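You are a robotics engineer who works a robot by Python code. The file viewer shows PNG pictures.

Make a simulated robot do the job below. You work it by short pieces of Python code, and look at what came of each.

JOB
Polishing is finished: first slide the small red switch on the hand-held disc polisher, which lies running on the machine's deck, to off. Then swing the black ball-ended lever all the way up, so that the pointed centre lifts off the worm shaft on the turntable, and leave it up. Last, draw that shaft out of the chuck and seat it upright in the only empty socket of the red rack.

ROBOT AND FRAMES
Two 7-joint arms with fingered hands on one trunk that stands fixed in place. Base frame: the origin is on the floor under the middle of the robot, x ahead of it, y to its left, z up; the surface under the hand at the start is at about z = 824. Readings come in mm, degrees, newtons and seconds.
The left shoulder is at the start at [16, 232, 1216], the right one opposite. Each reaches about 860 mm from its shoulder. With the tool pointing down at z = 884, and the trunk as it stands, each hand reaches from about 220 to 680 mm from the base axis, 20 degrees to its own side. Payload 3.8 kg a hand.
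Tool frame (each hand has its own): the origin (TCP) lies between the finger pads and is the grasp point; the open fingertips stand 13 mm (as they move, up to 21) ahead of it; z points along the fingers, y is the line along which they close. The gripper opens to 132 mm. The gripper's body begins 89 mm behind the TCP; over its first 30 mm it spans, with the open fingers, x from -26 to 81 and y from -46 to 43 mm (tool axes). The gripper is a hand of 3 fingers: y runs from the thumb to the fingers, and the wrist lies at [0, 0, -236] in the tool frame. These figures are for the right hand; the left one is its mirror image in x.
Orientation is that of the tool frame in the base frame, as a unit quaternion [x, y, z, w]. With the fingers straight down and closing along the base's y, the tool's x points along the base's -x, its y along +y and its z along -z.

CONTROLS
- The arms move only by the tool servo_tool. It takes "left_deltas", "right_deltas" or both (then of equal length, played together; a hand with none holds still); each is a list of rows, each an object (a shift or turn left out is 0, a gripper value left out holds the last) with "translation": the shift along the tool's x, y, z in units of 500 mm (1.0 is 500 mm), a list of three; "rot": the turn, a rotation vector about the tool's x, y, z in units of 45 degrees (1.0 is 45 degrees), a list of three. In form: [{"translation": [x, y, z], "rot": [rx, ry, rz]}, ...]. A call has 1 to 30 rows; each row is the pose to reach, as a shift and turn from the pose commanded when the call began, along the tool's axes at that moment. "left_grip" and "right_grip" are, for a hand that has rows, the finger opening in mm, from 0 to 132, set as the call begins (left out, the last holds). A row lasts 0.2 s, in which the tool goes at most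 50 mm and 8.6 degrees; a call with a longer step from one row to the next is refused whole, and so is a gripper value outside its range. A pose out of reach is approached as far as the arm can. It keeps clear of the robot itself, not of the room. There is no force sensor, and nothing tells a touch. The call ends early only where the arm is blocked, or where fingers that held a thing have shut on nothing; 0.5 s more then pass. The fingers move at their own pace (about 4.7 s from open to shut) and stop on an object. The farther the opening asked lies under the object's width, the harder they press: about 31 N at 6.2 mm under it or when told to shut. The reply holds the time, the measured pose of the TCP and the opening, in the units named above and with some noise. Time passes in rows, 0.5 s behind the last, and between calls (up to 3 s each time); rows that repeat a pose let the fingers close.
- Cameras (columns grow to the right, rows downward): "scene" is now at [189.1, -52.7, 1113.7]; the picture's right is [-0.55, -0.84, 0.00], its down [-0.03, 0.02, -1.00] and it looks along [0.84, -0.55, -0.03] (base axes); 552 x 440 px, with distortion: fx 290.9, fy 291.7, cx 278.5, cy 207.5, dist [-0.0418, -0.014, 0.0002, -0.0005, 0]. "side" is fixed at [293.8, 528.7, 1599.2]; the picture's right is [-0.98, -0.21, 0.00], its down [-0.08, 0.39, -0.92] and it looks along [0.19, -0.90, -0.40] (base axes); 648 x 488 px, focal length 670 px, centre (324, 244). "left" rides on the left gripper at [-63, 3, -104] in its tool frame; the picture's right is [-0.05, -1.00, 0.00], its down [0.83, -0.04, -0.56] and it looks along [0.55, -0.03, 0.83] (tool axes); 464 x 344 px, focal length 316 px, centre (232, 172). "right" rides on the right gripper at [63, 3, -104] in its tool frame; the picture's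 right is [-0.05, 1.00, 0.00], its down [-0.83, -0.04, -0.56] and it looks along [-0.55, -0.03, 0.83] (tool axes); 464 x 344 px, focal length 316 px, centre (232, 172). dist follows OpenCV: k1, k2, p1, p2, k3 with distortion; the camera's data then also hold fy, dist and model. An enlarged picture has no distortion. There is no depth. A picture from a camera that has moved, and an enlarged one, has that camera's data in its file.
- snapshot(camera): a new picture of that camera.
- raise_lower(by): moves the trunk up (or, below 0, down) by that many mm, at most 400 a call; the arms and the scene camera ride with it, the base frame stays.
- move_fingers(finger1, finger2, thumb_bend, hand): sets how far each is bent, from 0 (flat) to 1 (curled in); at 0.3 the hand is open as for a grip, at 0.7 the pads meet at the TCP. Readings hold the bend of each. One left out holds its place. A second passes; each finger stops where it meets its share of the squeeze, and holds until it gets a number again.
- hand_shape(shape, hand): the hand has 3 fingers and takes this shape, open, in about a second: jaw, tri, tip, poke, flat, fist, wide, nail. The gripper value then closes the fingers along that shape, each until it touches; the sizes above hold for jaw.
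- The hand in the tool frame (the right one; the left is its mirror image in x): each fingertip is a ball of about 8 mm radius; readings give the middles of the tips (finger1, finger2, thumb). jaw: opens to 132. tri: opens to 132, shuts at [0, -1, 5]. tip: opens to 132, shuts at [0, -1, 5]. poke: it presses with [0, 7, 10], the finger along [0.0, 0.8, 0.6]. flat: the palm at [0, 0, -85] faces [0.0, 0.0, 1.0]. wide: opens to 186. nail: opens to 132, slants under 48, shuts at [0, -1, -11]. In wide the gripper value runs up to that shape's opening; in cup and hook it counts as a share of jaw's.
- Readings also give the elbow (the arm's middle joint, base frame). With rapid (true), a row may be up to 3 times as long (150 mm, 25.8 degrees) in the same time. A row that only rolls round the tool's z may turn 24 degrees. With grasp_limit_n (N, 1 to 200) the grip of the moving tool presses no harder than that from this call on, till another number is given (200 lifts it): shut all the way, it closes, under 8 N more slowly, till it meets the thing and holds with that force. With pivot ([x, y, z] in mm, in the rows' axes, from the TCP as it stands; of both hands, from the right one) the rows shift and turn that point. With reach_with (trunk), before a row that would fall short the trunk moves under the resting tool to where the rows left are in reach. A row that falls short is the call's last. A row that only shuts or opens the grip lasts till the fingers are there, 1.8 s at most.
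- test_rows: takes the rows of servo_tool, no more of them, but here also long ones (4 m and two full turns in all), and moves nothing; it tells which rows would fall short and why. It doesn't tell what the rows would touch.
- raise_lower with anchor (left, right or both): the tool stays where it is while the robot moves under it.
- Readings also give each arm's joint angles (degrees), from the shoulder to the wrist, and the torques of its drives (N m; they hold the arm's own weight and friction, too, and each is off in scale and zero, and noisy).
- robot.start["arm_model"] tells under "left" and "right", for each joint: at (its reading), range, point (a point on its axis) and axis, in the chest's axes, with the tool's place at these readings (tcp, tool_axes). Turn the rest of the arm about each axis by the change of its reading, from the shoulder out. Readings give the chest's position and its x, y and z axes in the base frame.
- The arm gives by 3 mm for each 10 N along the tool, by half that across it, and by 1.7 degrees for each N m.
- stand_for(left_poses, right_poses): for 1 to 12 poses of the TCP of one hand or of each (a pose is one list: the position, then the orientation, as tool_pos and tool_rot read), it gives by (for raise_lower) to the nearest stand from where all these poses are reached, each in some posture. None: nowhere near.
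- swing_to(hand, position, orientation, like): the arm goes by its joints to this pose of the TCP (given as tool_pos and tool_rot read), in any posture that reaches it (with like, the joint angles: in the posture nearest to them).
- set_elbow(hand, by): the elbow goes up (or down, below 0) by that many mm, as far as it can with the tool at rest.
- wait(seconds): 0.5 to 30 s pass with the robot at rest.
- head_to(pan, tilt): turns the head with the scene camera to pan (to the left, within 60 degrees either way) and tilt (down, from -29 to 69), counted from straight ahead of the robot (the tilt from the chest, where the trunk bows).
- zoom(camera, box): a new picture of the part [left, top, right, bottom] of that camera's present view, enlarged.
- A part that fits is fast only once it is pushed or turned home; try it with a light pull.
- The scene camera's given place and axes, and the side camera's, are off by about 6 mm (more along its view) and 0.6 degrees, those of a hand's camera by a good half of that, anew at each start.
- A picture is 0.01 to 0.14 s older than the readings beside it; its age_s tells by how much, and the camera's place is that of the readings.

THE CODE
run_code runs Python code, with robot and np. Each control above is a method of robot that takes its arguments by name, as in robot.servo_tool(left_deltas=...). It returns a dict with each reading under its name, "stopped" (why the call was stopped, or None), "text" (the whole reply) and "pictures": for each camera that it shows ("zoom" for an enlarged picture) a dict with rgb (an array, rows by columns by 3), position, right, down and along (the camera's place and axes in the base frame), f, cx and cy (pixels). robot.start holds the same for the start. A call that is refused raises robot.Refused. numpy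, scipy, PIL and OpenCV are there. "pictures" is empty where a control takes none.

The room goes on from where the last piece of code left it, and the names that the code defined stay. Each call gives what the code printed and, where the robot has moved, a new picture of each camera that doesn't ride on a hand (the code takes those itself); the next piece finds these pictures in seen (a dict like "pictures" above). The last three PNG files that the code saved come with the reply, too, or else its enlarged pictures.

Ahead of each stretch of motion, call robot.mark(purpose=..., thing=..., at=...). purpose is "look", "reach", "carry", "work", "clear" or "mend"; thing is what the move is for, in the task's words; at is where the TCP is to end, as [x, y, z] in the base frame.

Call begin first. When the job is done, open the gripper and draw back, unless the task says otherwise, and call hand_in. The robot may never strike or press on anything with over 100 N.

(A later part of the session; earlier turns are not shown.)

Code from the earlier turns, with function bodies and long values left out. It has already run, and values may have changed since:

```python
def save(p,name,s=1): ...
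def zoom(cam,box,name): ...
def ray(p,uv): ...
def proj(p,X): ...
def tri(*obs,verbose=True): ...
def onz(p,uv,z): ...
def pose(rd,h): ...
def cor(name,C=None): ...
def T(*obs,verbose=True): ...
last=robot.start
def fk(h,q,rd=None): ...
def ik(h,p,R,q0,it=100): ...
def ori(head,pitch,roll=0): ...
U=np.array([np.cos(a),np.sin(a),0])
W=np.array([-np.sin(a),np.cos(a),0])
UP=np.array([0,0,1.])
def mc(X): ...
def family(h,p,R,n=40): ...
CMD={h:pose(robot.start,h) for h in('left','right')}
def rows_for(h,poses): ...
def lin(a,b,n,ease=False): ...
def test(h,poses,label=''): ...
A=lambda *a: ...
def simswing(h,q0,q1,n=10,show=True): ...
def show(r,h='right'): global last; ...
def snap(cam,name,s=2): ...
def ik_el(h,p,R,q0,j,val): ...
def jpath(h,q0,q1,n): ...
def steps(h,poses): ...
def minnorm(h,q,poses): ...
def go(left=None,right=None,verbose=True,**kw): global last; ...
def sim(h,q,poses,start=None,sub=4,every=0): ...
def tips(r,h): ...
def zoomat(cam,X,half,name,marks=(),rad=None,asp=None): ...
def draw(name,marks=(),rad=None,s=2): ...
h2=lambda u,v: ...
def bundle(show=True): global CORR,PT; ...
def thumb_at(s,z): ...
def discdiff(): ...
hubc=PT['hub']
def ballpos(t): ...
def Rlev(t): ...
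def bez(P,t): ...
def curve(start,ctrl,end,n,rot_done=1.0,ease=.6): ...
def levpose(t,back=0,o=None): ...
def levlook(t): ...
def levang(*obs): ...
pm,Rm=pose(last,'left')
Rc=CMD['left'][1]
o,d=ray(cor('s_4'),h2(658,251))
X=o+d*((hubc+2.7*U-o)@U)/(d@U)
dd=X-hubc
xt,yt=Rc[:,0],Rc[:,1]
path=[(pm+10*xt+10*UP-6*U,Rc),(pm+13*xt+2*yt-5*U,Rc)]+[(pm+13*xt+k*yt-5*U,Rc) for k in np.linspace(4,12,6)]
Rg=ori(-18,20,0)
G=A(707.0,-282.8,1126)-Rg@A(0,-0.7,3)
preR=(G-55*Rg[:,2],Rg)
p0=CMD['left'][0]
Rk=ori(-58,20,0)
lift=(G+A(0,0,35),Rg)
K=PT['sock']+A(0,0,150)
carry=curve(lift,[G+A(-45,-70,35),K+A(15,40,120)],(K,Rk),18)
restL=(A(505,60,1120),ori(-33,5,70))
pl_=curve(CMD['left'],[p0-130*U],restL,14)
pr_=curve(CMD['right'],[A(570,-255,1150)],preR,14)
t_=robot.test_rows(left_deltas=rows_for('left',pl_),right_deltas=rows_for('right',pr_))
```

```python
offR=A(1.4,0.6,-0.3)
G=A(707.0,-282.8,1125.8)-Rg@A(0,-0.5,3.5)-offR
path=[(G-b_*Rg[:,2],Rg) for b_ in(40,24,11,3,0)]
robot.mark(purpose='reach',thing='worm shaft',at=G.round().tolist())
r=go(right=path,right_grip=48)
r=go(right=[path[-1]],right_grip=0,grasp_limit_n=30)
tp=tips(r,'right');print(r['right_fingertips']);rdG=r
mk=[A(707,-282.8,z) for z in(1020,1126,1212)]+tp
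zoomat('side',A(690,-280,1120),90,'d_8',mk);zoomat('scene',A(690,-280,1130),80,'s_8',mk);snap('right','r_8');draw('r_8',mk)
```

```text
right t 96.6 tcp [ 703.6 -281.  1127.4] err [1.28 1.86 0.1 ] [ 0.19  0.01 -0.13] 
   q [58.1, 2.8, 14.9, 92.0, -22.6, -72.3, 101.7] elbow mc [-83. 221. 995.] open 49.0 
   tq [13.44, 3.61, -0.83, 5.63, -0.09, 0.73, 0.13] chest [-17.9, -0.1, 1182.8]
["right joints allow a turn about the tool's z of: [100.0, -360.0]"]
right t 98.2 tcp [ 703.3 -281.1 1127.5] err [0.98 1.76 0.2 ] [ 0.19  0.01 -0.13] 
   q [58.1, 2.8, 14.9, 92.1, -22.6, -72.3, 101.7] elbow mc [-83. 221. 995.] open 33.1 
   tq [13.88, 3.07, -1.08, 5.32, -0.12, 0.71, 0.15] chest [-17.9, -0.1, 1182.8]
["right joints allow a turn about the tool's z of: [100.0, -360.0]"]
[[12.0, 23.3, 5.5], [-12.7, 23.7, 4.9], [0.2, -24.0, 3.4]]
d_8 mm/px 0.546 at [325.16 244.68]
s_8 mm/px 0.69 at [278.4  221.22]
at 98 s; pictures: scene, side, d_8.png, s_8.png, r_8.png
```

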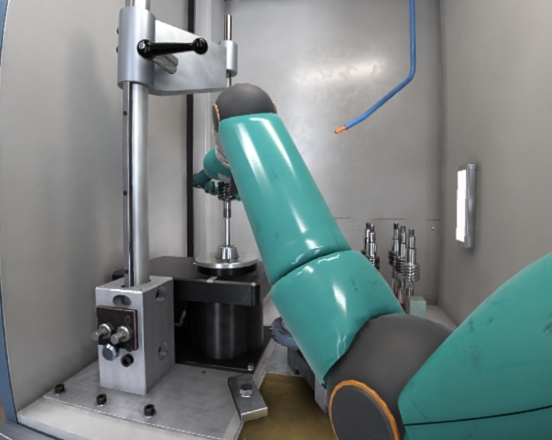

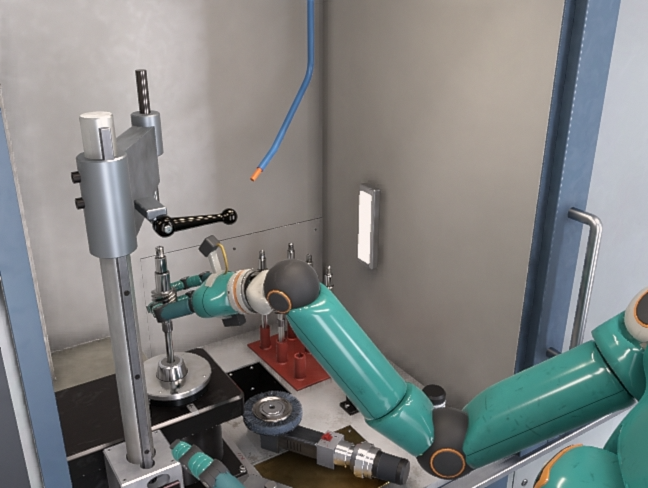

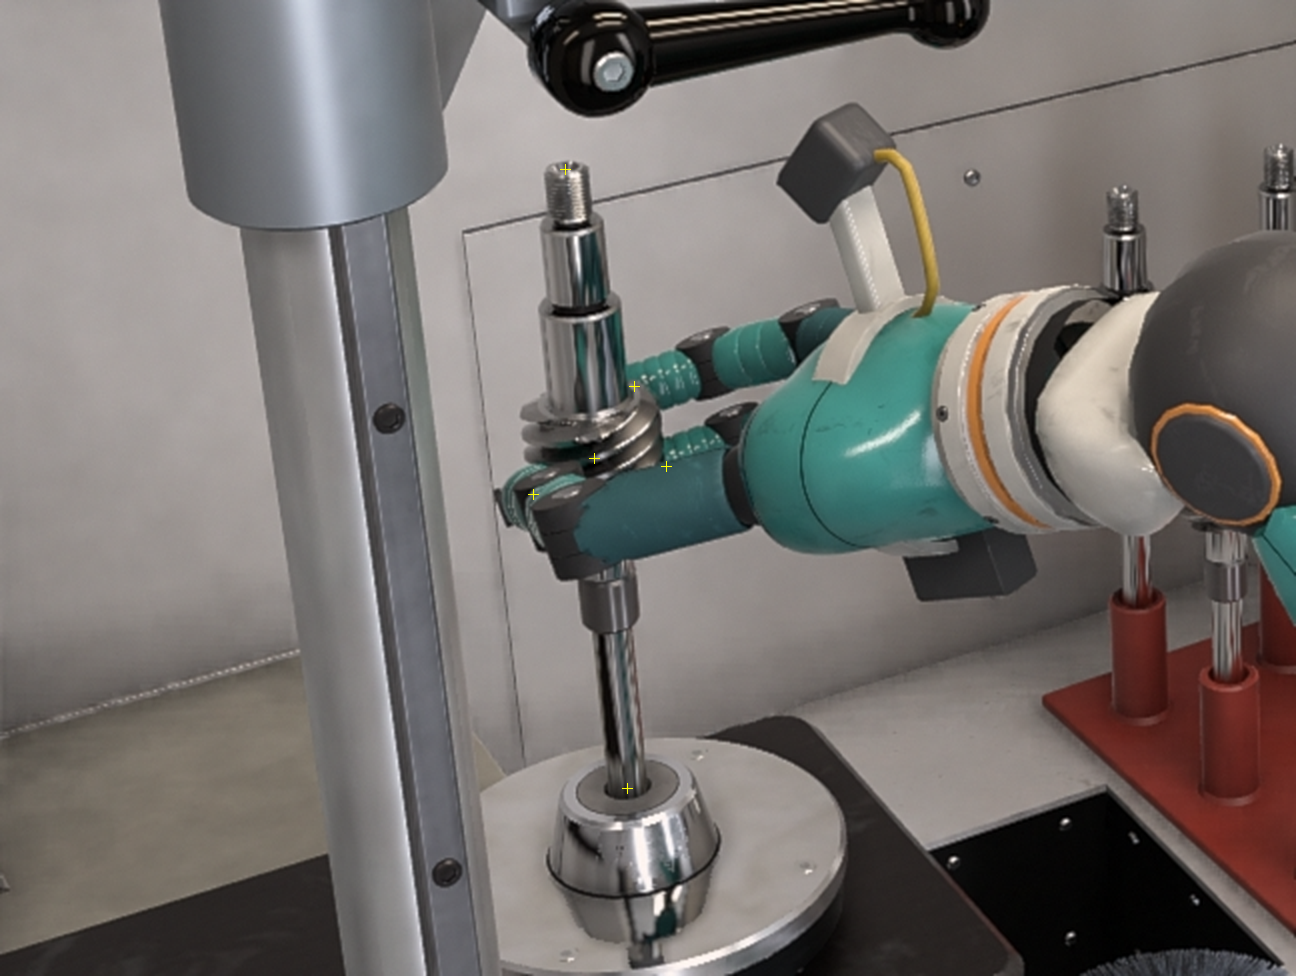

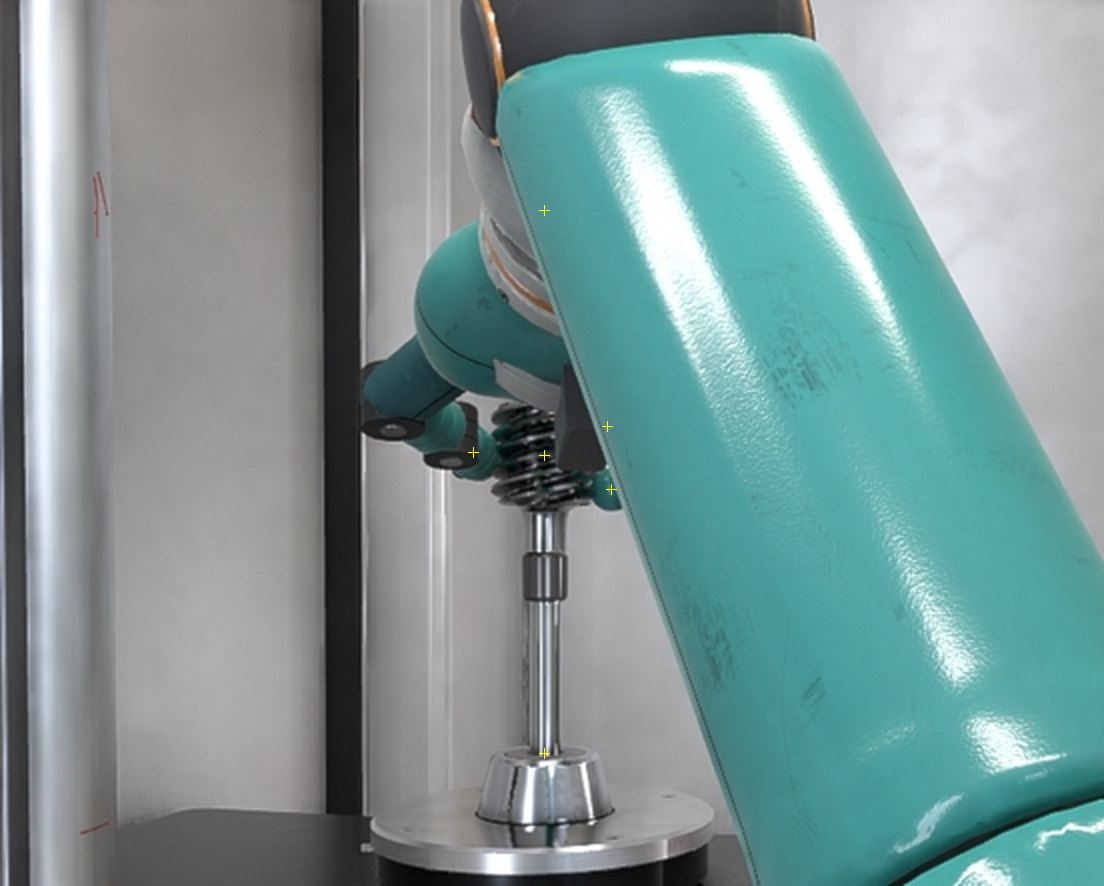

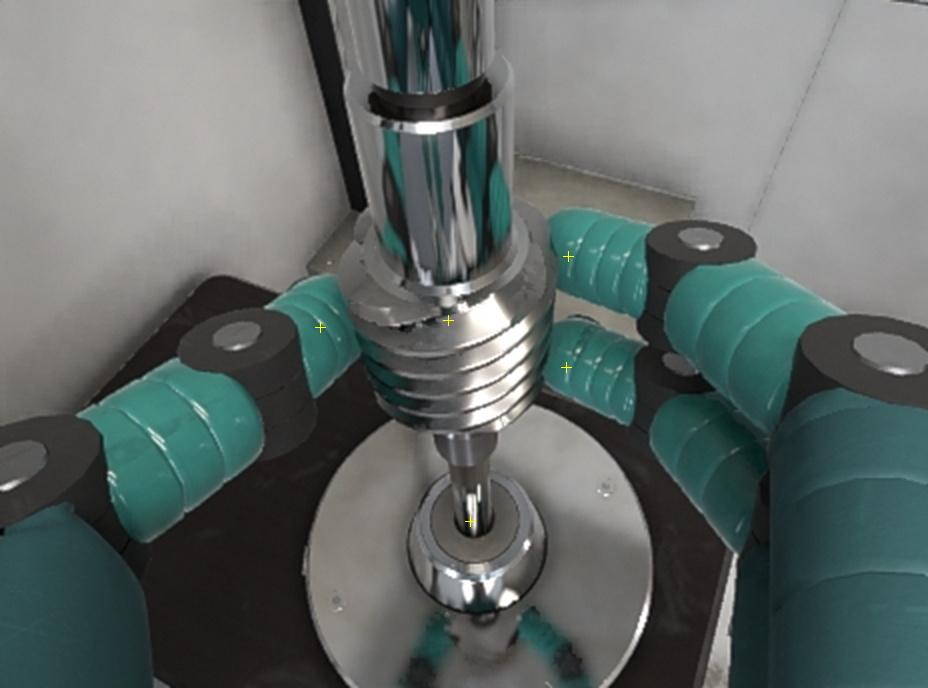

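```python
path=[(G+UP*z,Rg) for z in(3,8,15,22,28,32,33.5)]
robot.mark(purpose='work',thing='worm shaft out of the chuck',at=path[-1][0].round().tolist())
r=go(right=path)
tp=tips(r,'right');print(r['right_fingertips']);rdL=r
mk=[A(707,-282.8,z) for z in(1020,1030,1245,1250)]
zoomat('side',A(690,-280,1120),90,'d_9',mk);zoomat('scene',A(707,-283,1040),37,'s_9',mk);zoomat('right',A(707,-283,1030),60,'r_9',mk)
```

```text
right t 100.0 tcp [ 703.2 -282.1 1160.9] err [0.88 0.76 0.1 ] [ 0.19  0.01 -0.13] 
   q [62.2, 3.8, 15.8, 91.7, -22.3, -75.8, 100.2] elbow mc [ -74.  229. 1020.] open 32.9 
   tq [16.65, 4.56, -1.74, 6.79, -0.26, 1.49, 0.15] chest [-17.5, -0.3, 1182.8]
["right joints allow a turn about the tool's z of: [100.0, -360.0]"]
[[12.0, 23.3, 5.5], [-12.7, 23.7, 4.9], [0.2, -24.0, 3.4]]
d_9 mm/px 0.546 at [325.16 244.68]
s_9 mm/px 0.327 at [275.69 217.62]
r_9 mm/px 0.254 at [232.78 172.21]
at 100 s; pictures: scene, side, d_9.png, s_9.png, r_9.png
```

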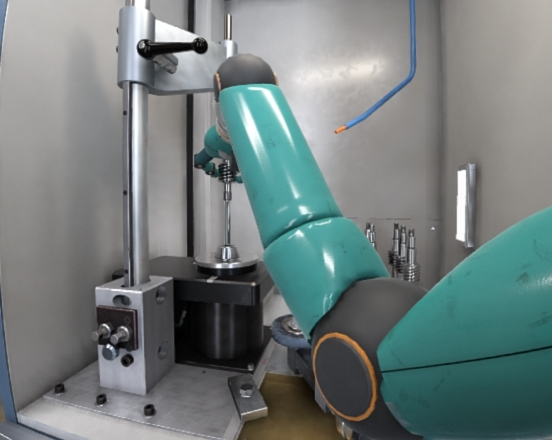

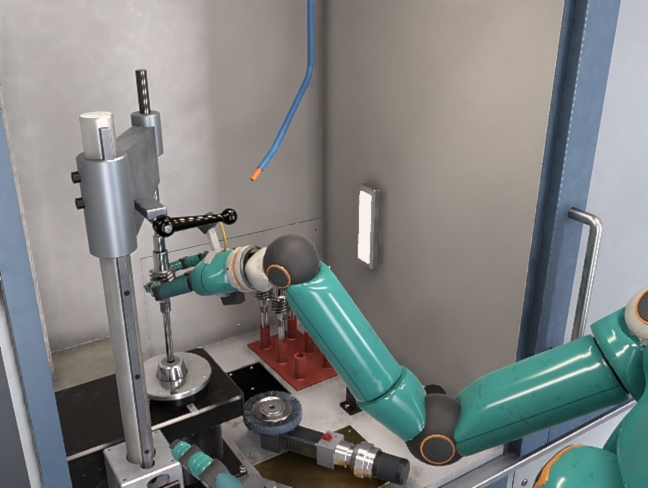

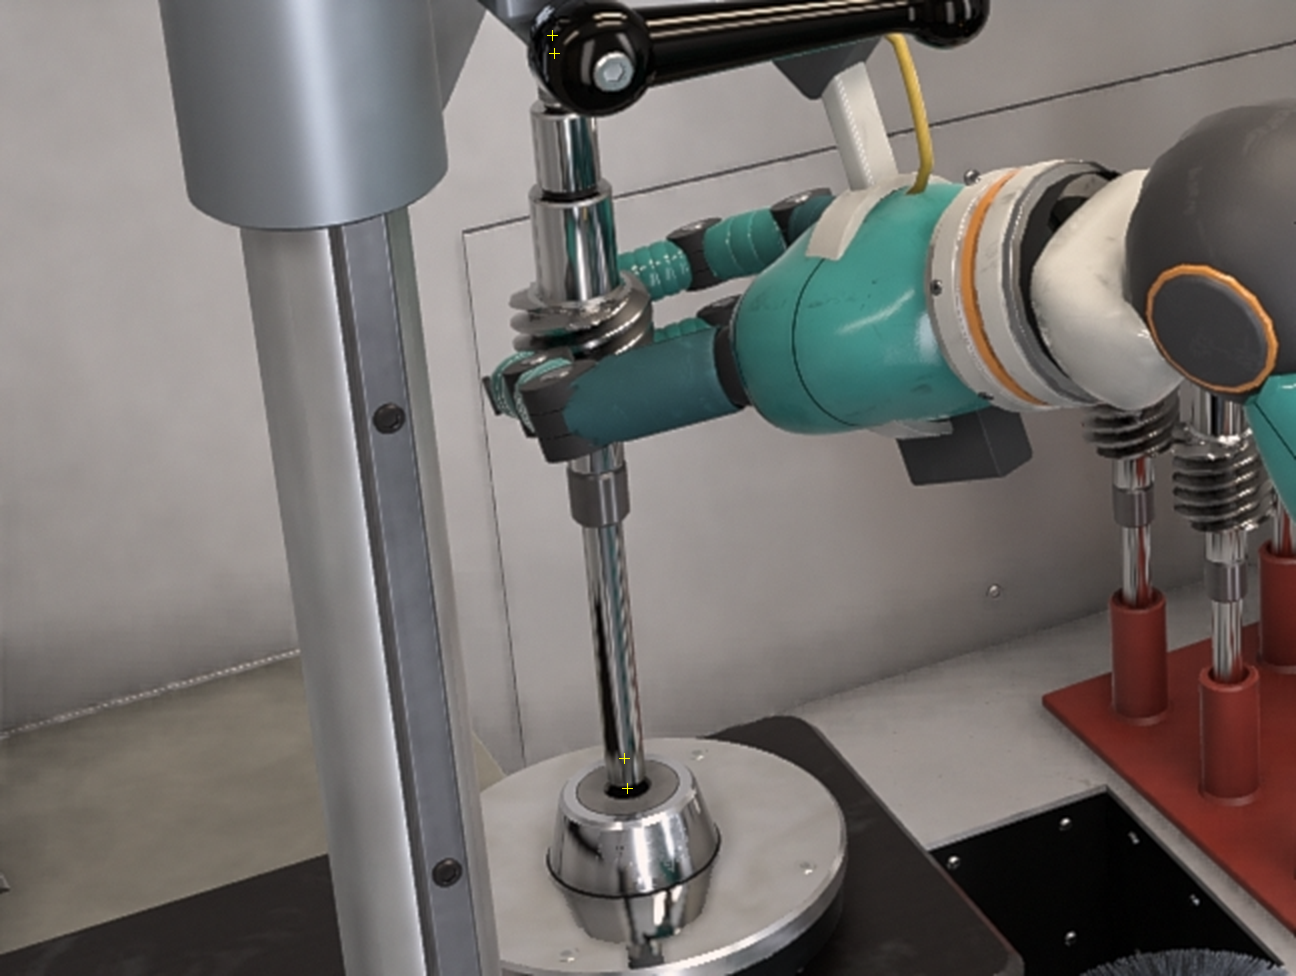

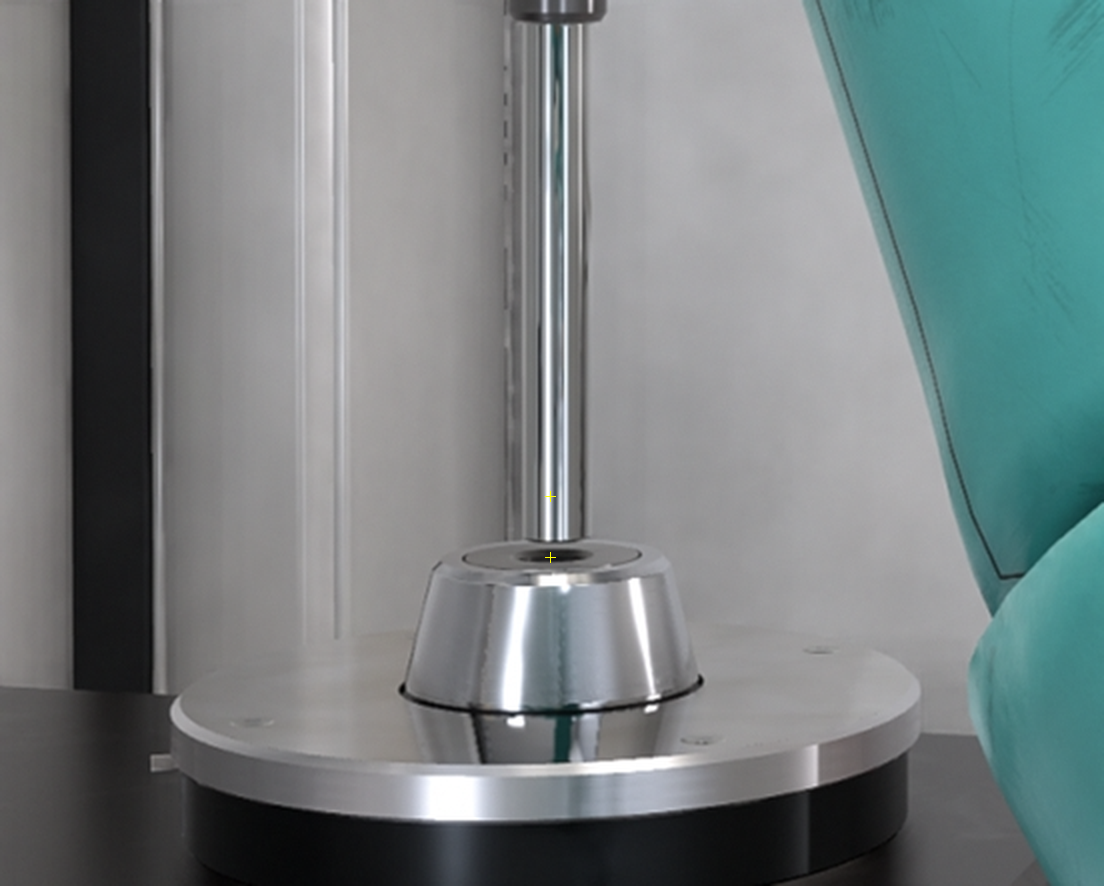

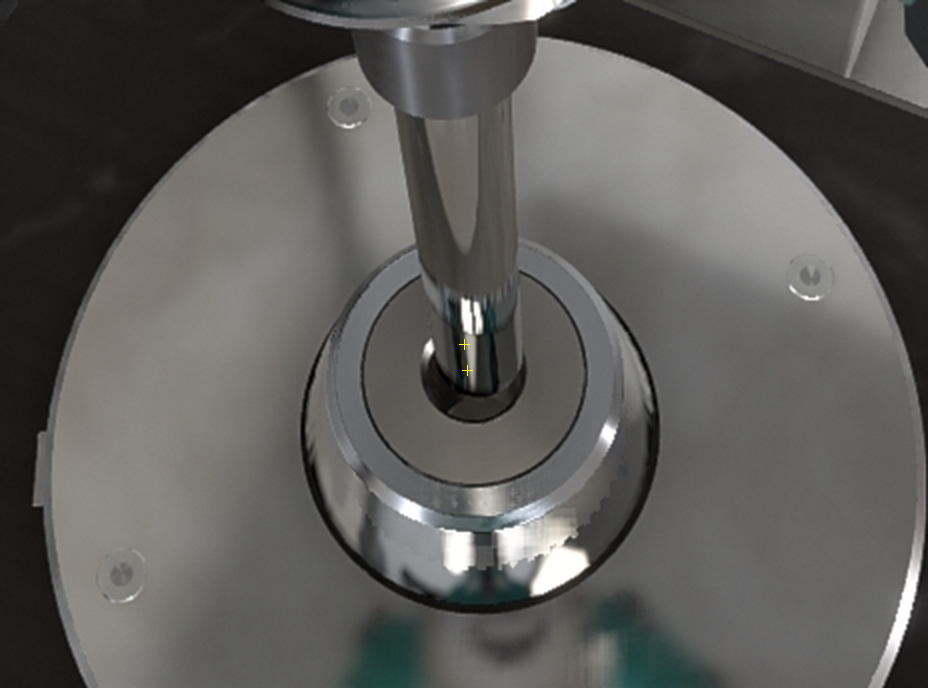

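```python
tip=T(('s_9',h2(555,537)),('d_9',h2(627,778)))
pm,Rm=pose(last,'right');tip=A(707.3,-283.8,1023.2)
tipT=Rg.T@(tip-CMD['right'][0]);print(tipT)
Rk=ori(-56,20,0);S=PT['sock']
K=S+A(0,0,8)-Rk@tipT
p0=CMD['right'][0]
carry=curve(CMD['right'],[p0+A(-18,-36,0),p0+A(-40,-80,2),K+A(30,75,120),K+A(0,4,45)],(K,Rk),22,rot_done=.93,ease=.75)
for p,R in carry: print(np.round(p+R@tipT,1),end=' ')
print(steps('right',carry));sim('right',last['right_joint angles'],carry,every=4);test('right',carry)
```

```text
[ 707.16 -283.58 1023.04] res [0.2, 0.2]
[-127.58   -0.64   51.79]
[ 705.8 -286.7 1023.2] [ 703.6 -291.3 1023.2] [ 700.4 -297.7 1023.2] [ 696.3 -305.8 1023.1] [ 691.1 -316.1 1022.8] [ 684.6 -328.7 1022.1] [ 676.8 -343.8 1020.5] [ 667.6 -361.4 1017.9] [ 657.1 -381.4 1013.8] [ 645.7 -403.3 1008. ] [ 633.8 -426.3 1000.3] [ 621.9 -449.4  990.6] [ 610.5 -471.8  979.2] [ 600.3 -492.4  966.5] [ 591.5 -510.4  953. ] [ 584.4 -525.3  939.4] [ 579.2 -536.7  926.4] [ 575.6 -544.9  914.6] [ 573.3 -550.3  904.6] [ 572.3 -553.2  896.5] [ 571.8 -554.6  890.7] [ 571.8 -555.1  887.1] (np.float64(27.590981056815505), np.float64(2.548007400046857))
4 [ 61.   4.  16.  93. -26. -77. 102.] 0.0 tcp [ 691. -304. 1161.] elbow [ 293. -215. 1014.] mc [-71. 226.] wrist [ 486. -219. 1242.] [ 68. 360.]
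8 [ 59.   6.  18.  97. -31. -80. 103.] 0.0 tcp [ 663. -359. 1156.] elbow [ 286. -229. 1003.] mc [-66. 211.] wrist [ 472. -245. 1236.] [ 76. 332.]
12 [ 52.   9.  22. 102. -33. -80. 105.] 0.0 tcp [ 618. -447. 1128.] elbow [ 266. -259.  977.] mc [-59. 176.] wrist [ 450. -301. 1209.] [100. 277.]
16 [ 45.  11.  27. 102. -36. -75. 110.] 0.0 tcp [ 581. -522. 1077.] elbow [ 237. -280.  949.] mc [-65. 140.] wrist [ 439. -351. 1158.] [128. 234.]
20 [ 42.  10.  28.  98. -41. -70. 117.] 0.0 tcp [ 569. -549. 1034.] elbow [ 221. -282.  936.] mc [-75. 127.] wrist [ 445. -365. 1115.] [142. 228.]
22 [ 41.  10.  28.  98. -41. -69. 117.] 0.0 tcp [ 568. -551. 1025.] elbow [ 216. -282.  932.] mc [-78. 124.] wrist [ 444. -367. 1106.] [143. 226.]
 every row is in reach
right
at 100 s; pictures: scene, side
```

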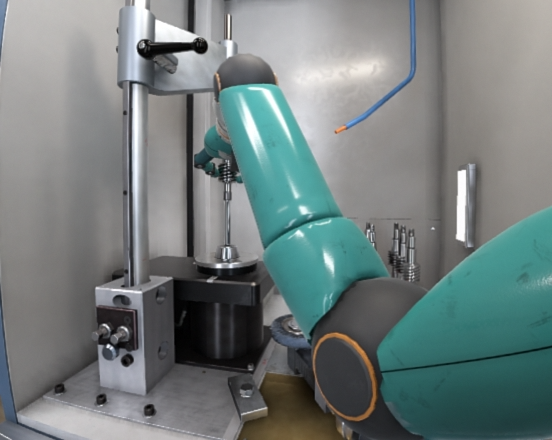

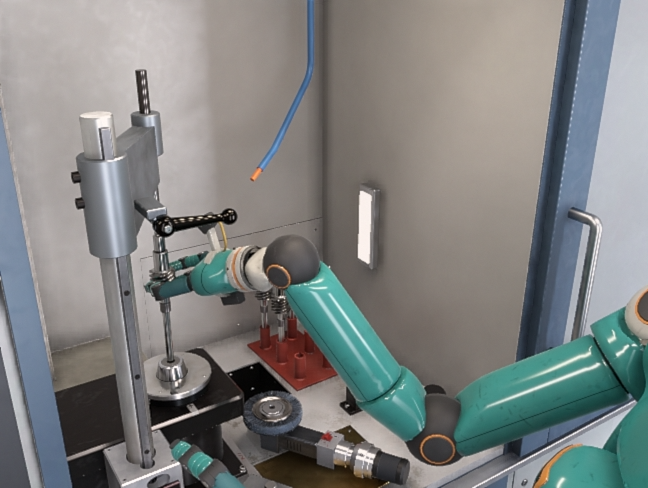

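```python
robot.mark(purpose='carry',thing='worm shaft to the empty socket of the red rack',at=(K-A(0,0,57)).round().tolist())
r=go(right=carry)
print(r['right_fingertips']);rdK=r
mk=[S,S+A(0,0,8)]
zoomat('side',S+A(0,0,15),41,'d_10',mk);zoomat('scene',S+A(0,0,15),37,'s_10',mk);zoomat('right',S,45,'r_10',mk)
```

```text
right t 105.4 tcp [ 569.4 -549.6 1025.1] err [0.98 1.69 0.43] [ 0.05 -0.21  0.07] 
   q [40.9, 9.5, 28.1, 97.7, -41.3, -68.9, 117.4] elbow mc [-77. 127. 932.] open 33.0 
   tq [13.19, 6.71, -2.23, 7.79, -0.6, 1.28, 0.12] chest [-17.6, -0.5, 1183.0]
["right joints allow a turn about the tool's z of: [230.0, -360.0]"]
[[12.0, 23.3, 5.5], [-11.6, 23.1, 5.5], [0.2, -24.0, 3.4]]
d_10 mm/px 0.328 at [324.68 242.86]
s_10 mm/px 0.36 at [269.95 216.97]
r_10 mm/px 0.202 at [230.92 171.32]
at 105 s; pictures: scene, side, d_10.png, s_10.png, r_10.png
```

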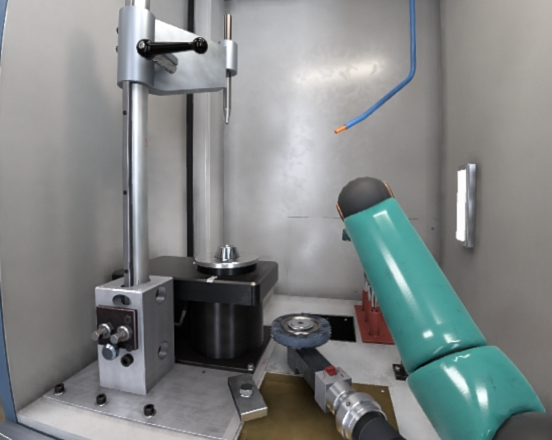

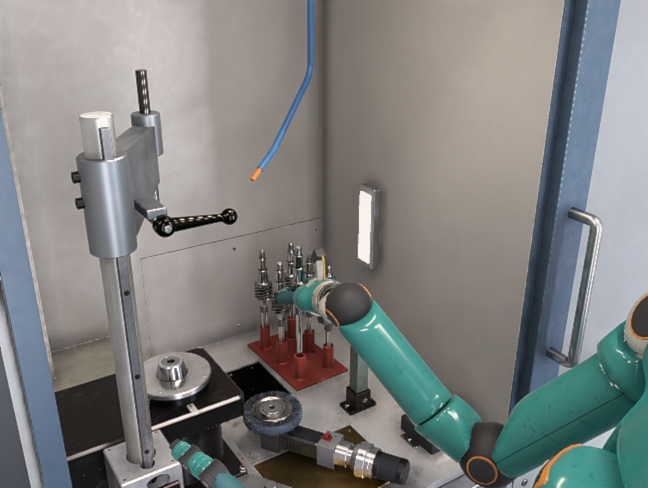

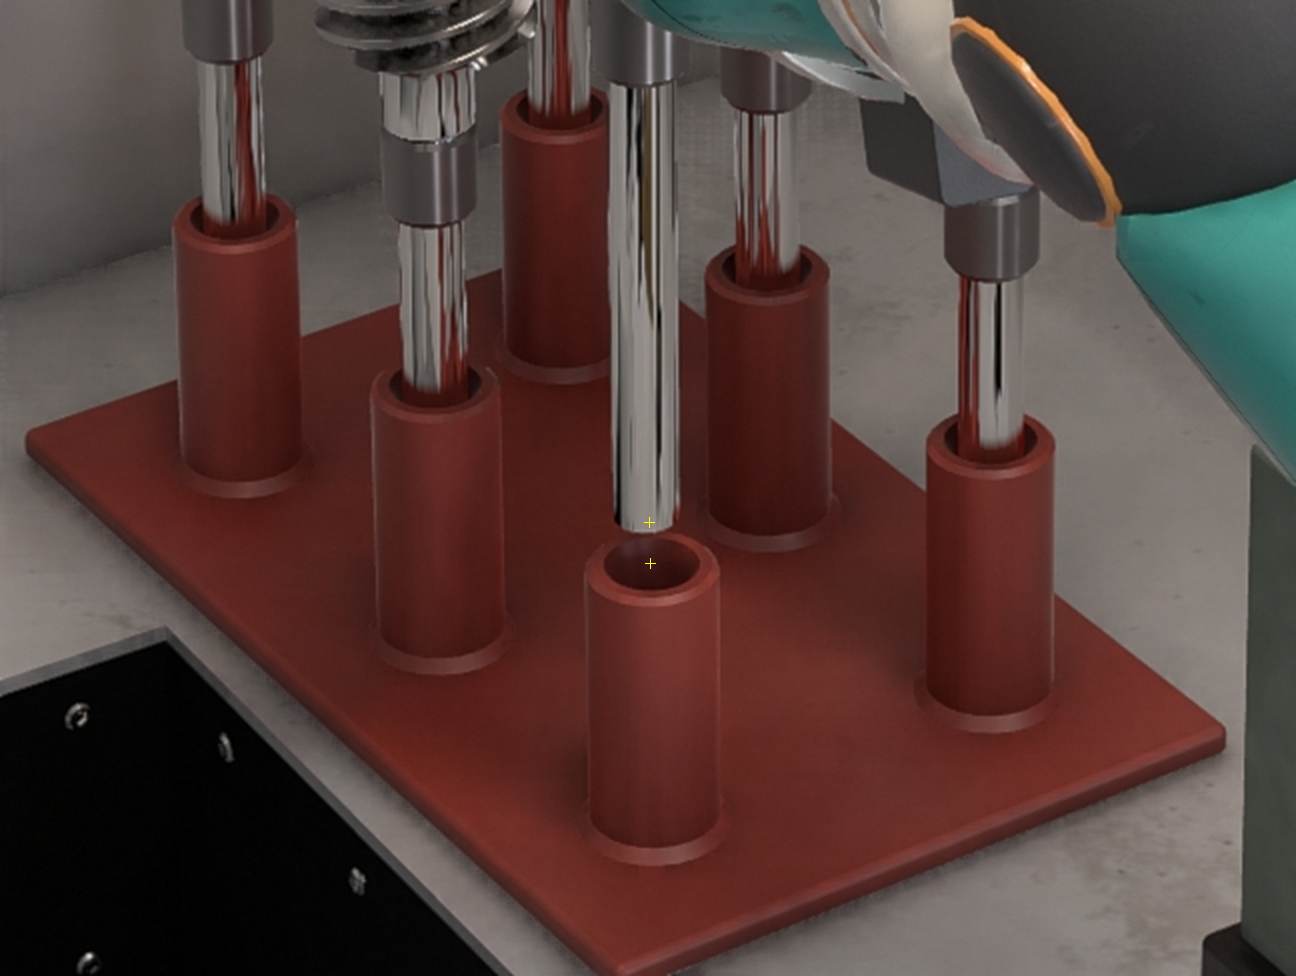

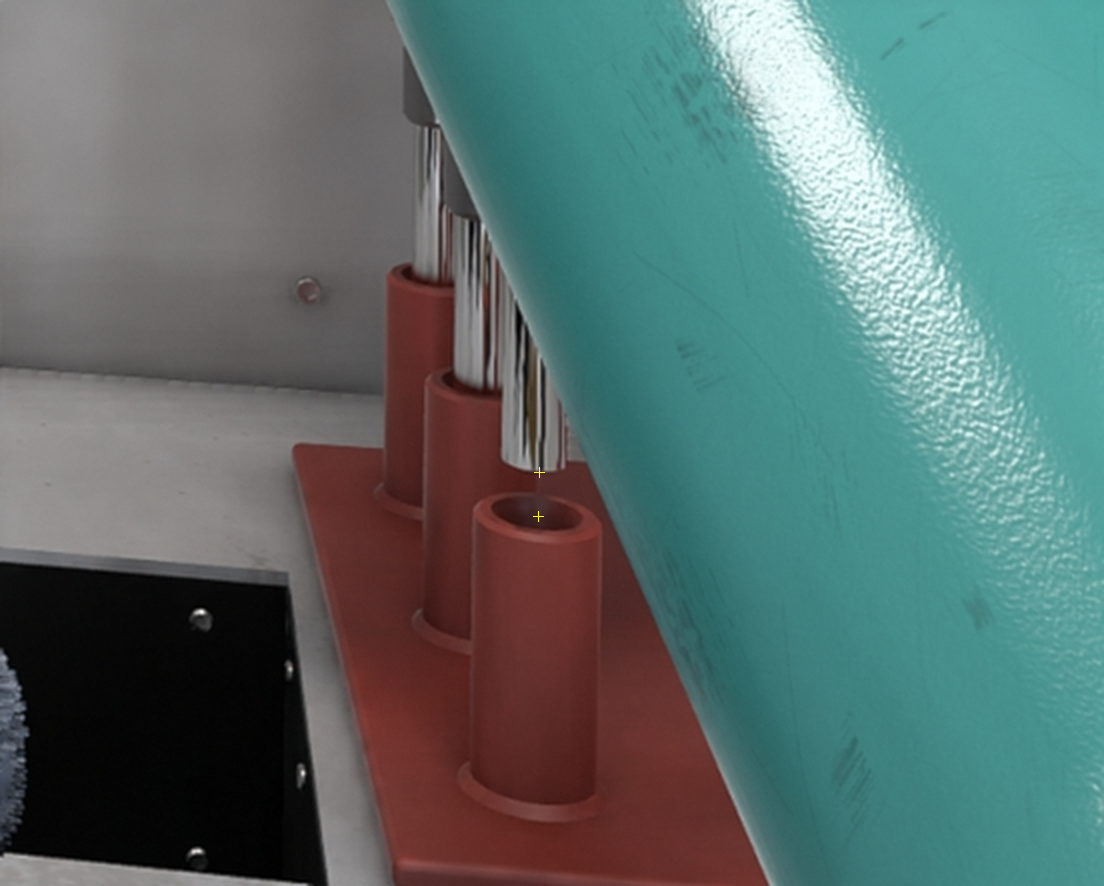

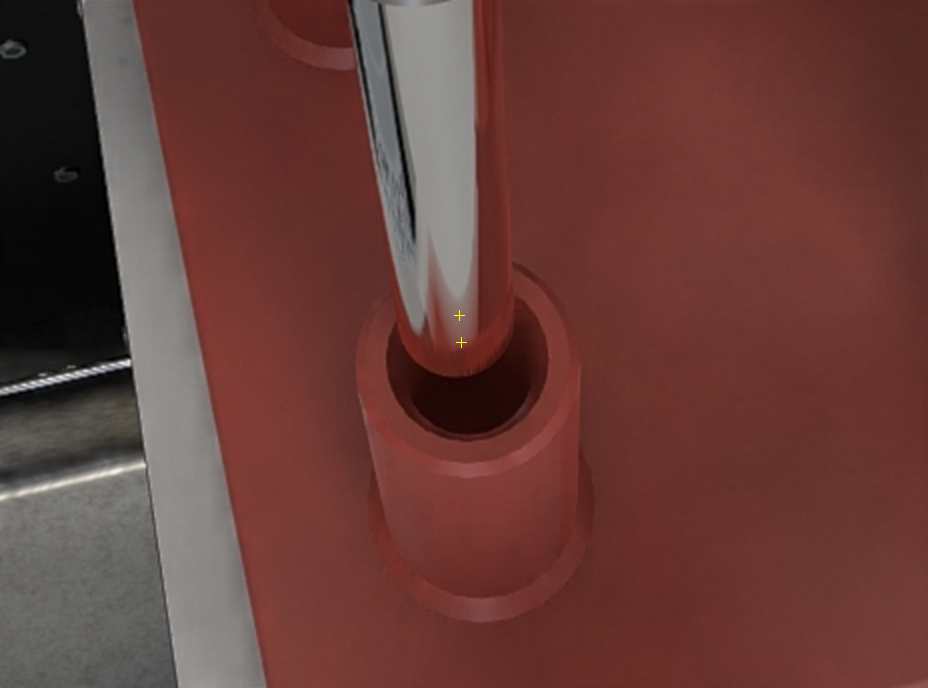

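```python
a_=T(('d_10',h2(647,514)),('s_10',h2(533,461)),('r_10',h2(456,323)))
b_=T(('d_10',h2(652,564)),('s_10',h2(538,514)),('r_10',h2(468,362)))
d=b_-a_;print(d)
# height of our collar against the seated neighbours' collars over their socket mouths (side view)
c=cor('d_10')
def zat(xy,uv):
    o,dd=ray(c,h2(*uv));t=((np.array(xy)-o[:2])@dd[:2])/(dd[:2]@dd[:2]);return (o+dd*t)[2]
n1=onz(c,h2(435,384),b_[2]);n2=onz(c,h2(990,440),b_[2]);print(n1,n2)
zs=[zat(n1[:2],(430,228)),zat(n2[:2],(991,282)),zat(a_[:2],(641,86))];print(zs)
drop=zs[2]-np.mean(zs[:2]);print('drop',drop)
assert np.linalg.norm(d[:2])<3 and 52<drop<64
p0=CMD['right'][0]+A(d[0],d[1],0)
path=[(p0-UP*z,Rk) for z in(2,6,11,17,26,36,46,drop-7,drop-3,drop-.5,drop+1)]
robot.mark(purpose='carry',thing='worm shaft into the empty socket of the red rack',at=path[-1][0].round().tolist())
r=go(right=path);print(r['right_fingertips'])
zoomat('side',S+A(0,0,60),80,'d_11');zoomat('scene',S+A(0,0,15),37,'s_11');snap('right','r_11')
```

```text
[ 571.58 -553.54  889.5 ] res [0.3, 0.3, 0.5]
[ 570.53 -553.47  880.17] res [0.5, 0.1, 0.5]
[-1.05  0.07 -9.33]
[ 620.72 -599.45  880.17] [ 524.82 -602.87  880.17]
[np.float64(910.7532274650179), np.float64(910.8791413142261), np.float64(969.4700293678593)]
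drop 58.653844978237316
right t 107.9 tcp [ 568.6 -550.1  965.6] err [1.23 1.12 0.58] [-0.08 -0.32  0.14] 
   q [35.8, 7.5, 27.6, 94.0, -43.5, -62.0, 124.0] elbow mc [-102.  114.  914.] open 33.0 
   tq [10.96, 5.92, -1.29, 7.47, -0.53, 0.96, 0.11] chest [-17.8, -0.3, 1183.0]
["right joints allow a turn about the tool's z of: [230.0, -360.0]"]
[[12.0, 23.3, 5.5], [-11.6, 23.1, 5.5], [0.2, -24.0, 3.4]]
d_11 mm/px 0.632 at [323.67 243.1 ]
s_11 mm/px 0.361 at [269.93 217.78]
at 108 s; pictures: scene, side, d_11.png, s_11.png, r_11.png
```

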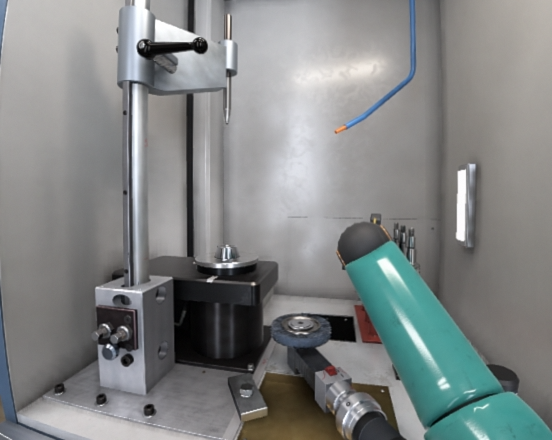

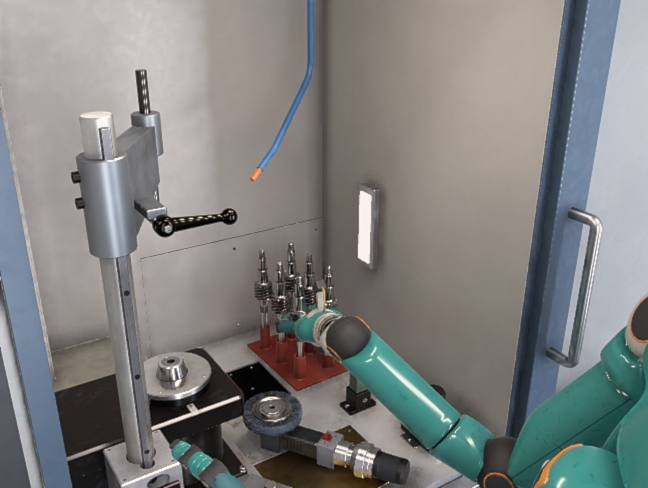

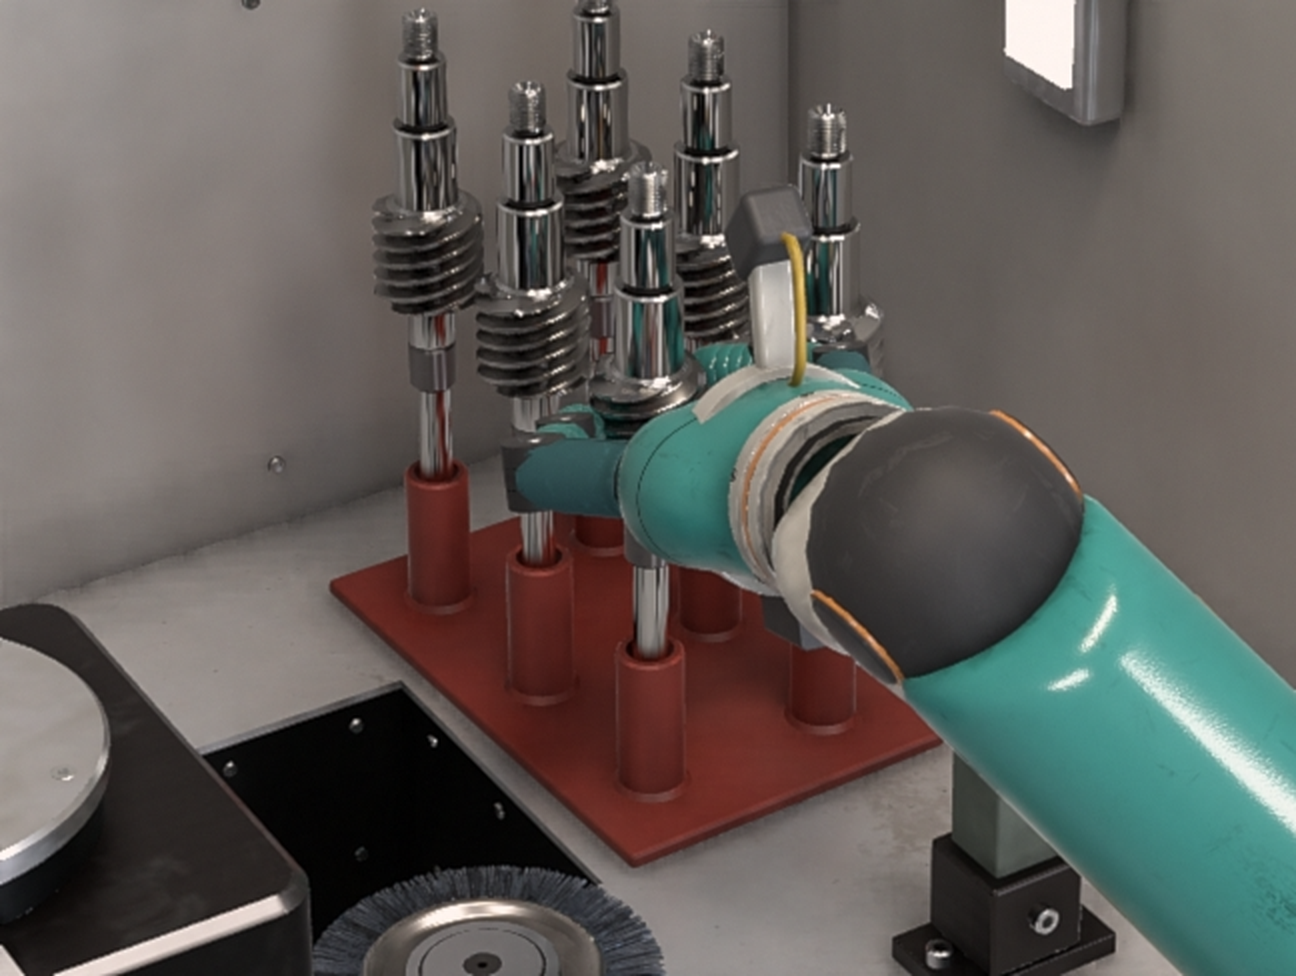

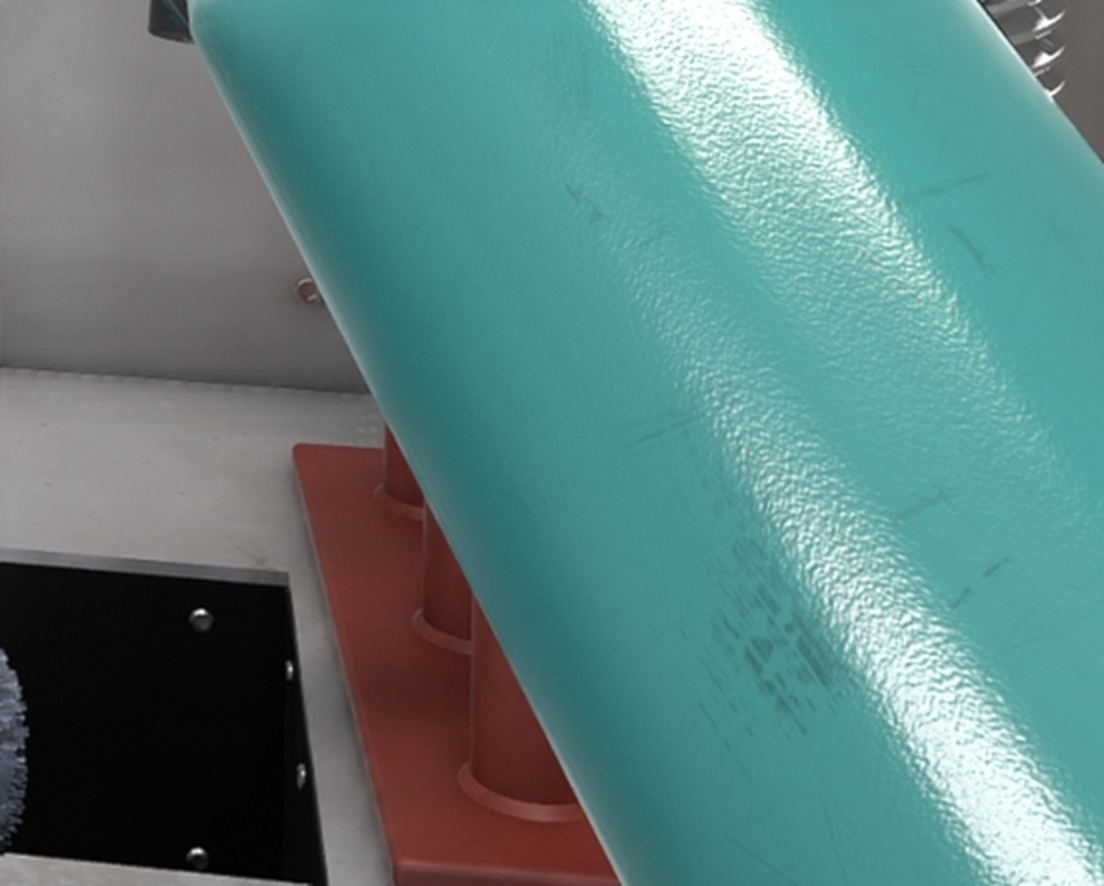

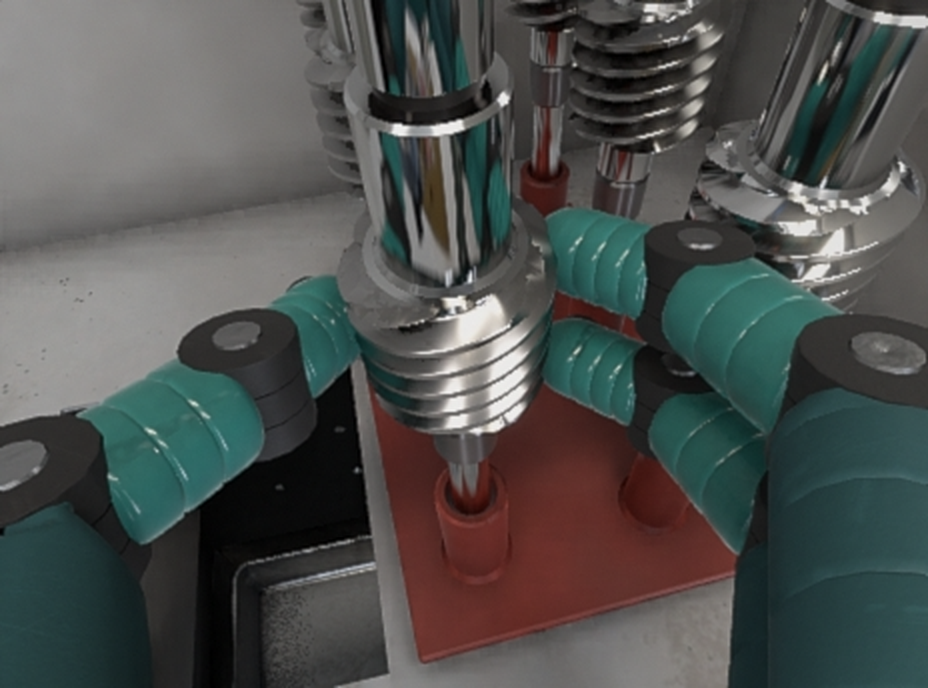

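```python
p1=CMD['right'][0]-UP*1.5
r=go(right=[(p1,Rk)])
robot.mark(purpose='clear',thing='worm shaft',at=(p1-150*Rk[:,2]).round().tolist())
r=go(right=[(p1,Rk)],right_grip=44);print(r['right_fingertips'])
zoomat('side',S+A(0,0,60),80,'d_12');snap('right','r_12')
```

```text
right t 108.3 tcp [ 568.8 -550.2  965.4] err [1.43 1.02 1.88] [ 0.11 -0.32  0.09] 
   q [35.8, 7.5, 27.6, 93.9, -43.6, -61.8, 124.1] elbow mc [-102.  114.  914.] open 33.0 
   tq [9.62, 5.08, -1.0, 5.95, -0.41, 0.64, 0.15] chest [-18.0, -0.2, 1183.0]
["right joints allow a turn about the tool's z of: [230.0, -360.0]"]
right t 110.2 tcp [ 569.2 -549.8  962.8] err [ 1.83  1.42 -0.72] [-0.   -0.18  0.16] 
   q [35.7, 7.4, 27.6, 93.7, -43.6, -61.6, 124.3] elbow mc [-103.  112.  912.] open 43.9 
   tq [9.85, 4.87, -1.2, 6.11, -0.35, 0.65, 0.16] chest [-17.9, -0.2, 1182.9]
["right joints allow a turn about the tool's z of: [230.0, -360.0]"]
[[11.9, 29.9, 4.8], [-12.1, 29.6, 5.0], [-0.2, -30.6, 4.0]]
d_12 mm/px 0.632 at [323.67 243.1 ]
at 110 s; pictures: scene, side, d_12.png, r_12.png
```

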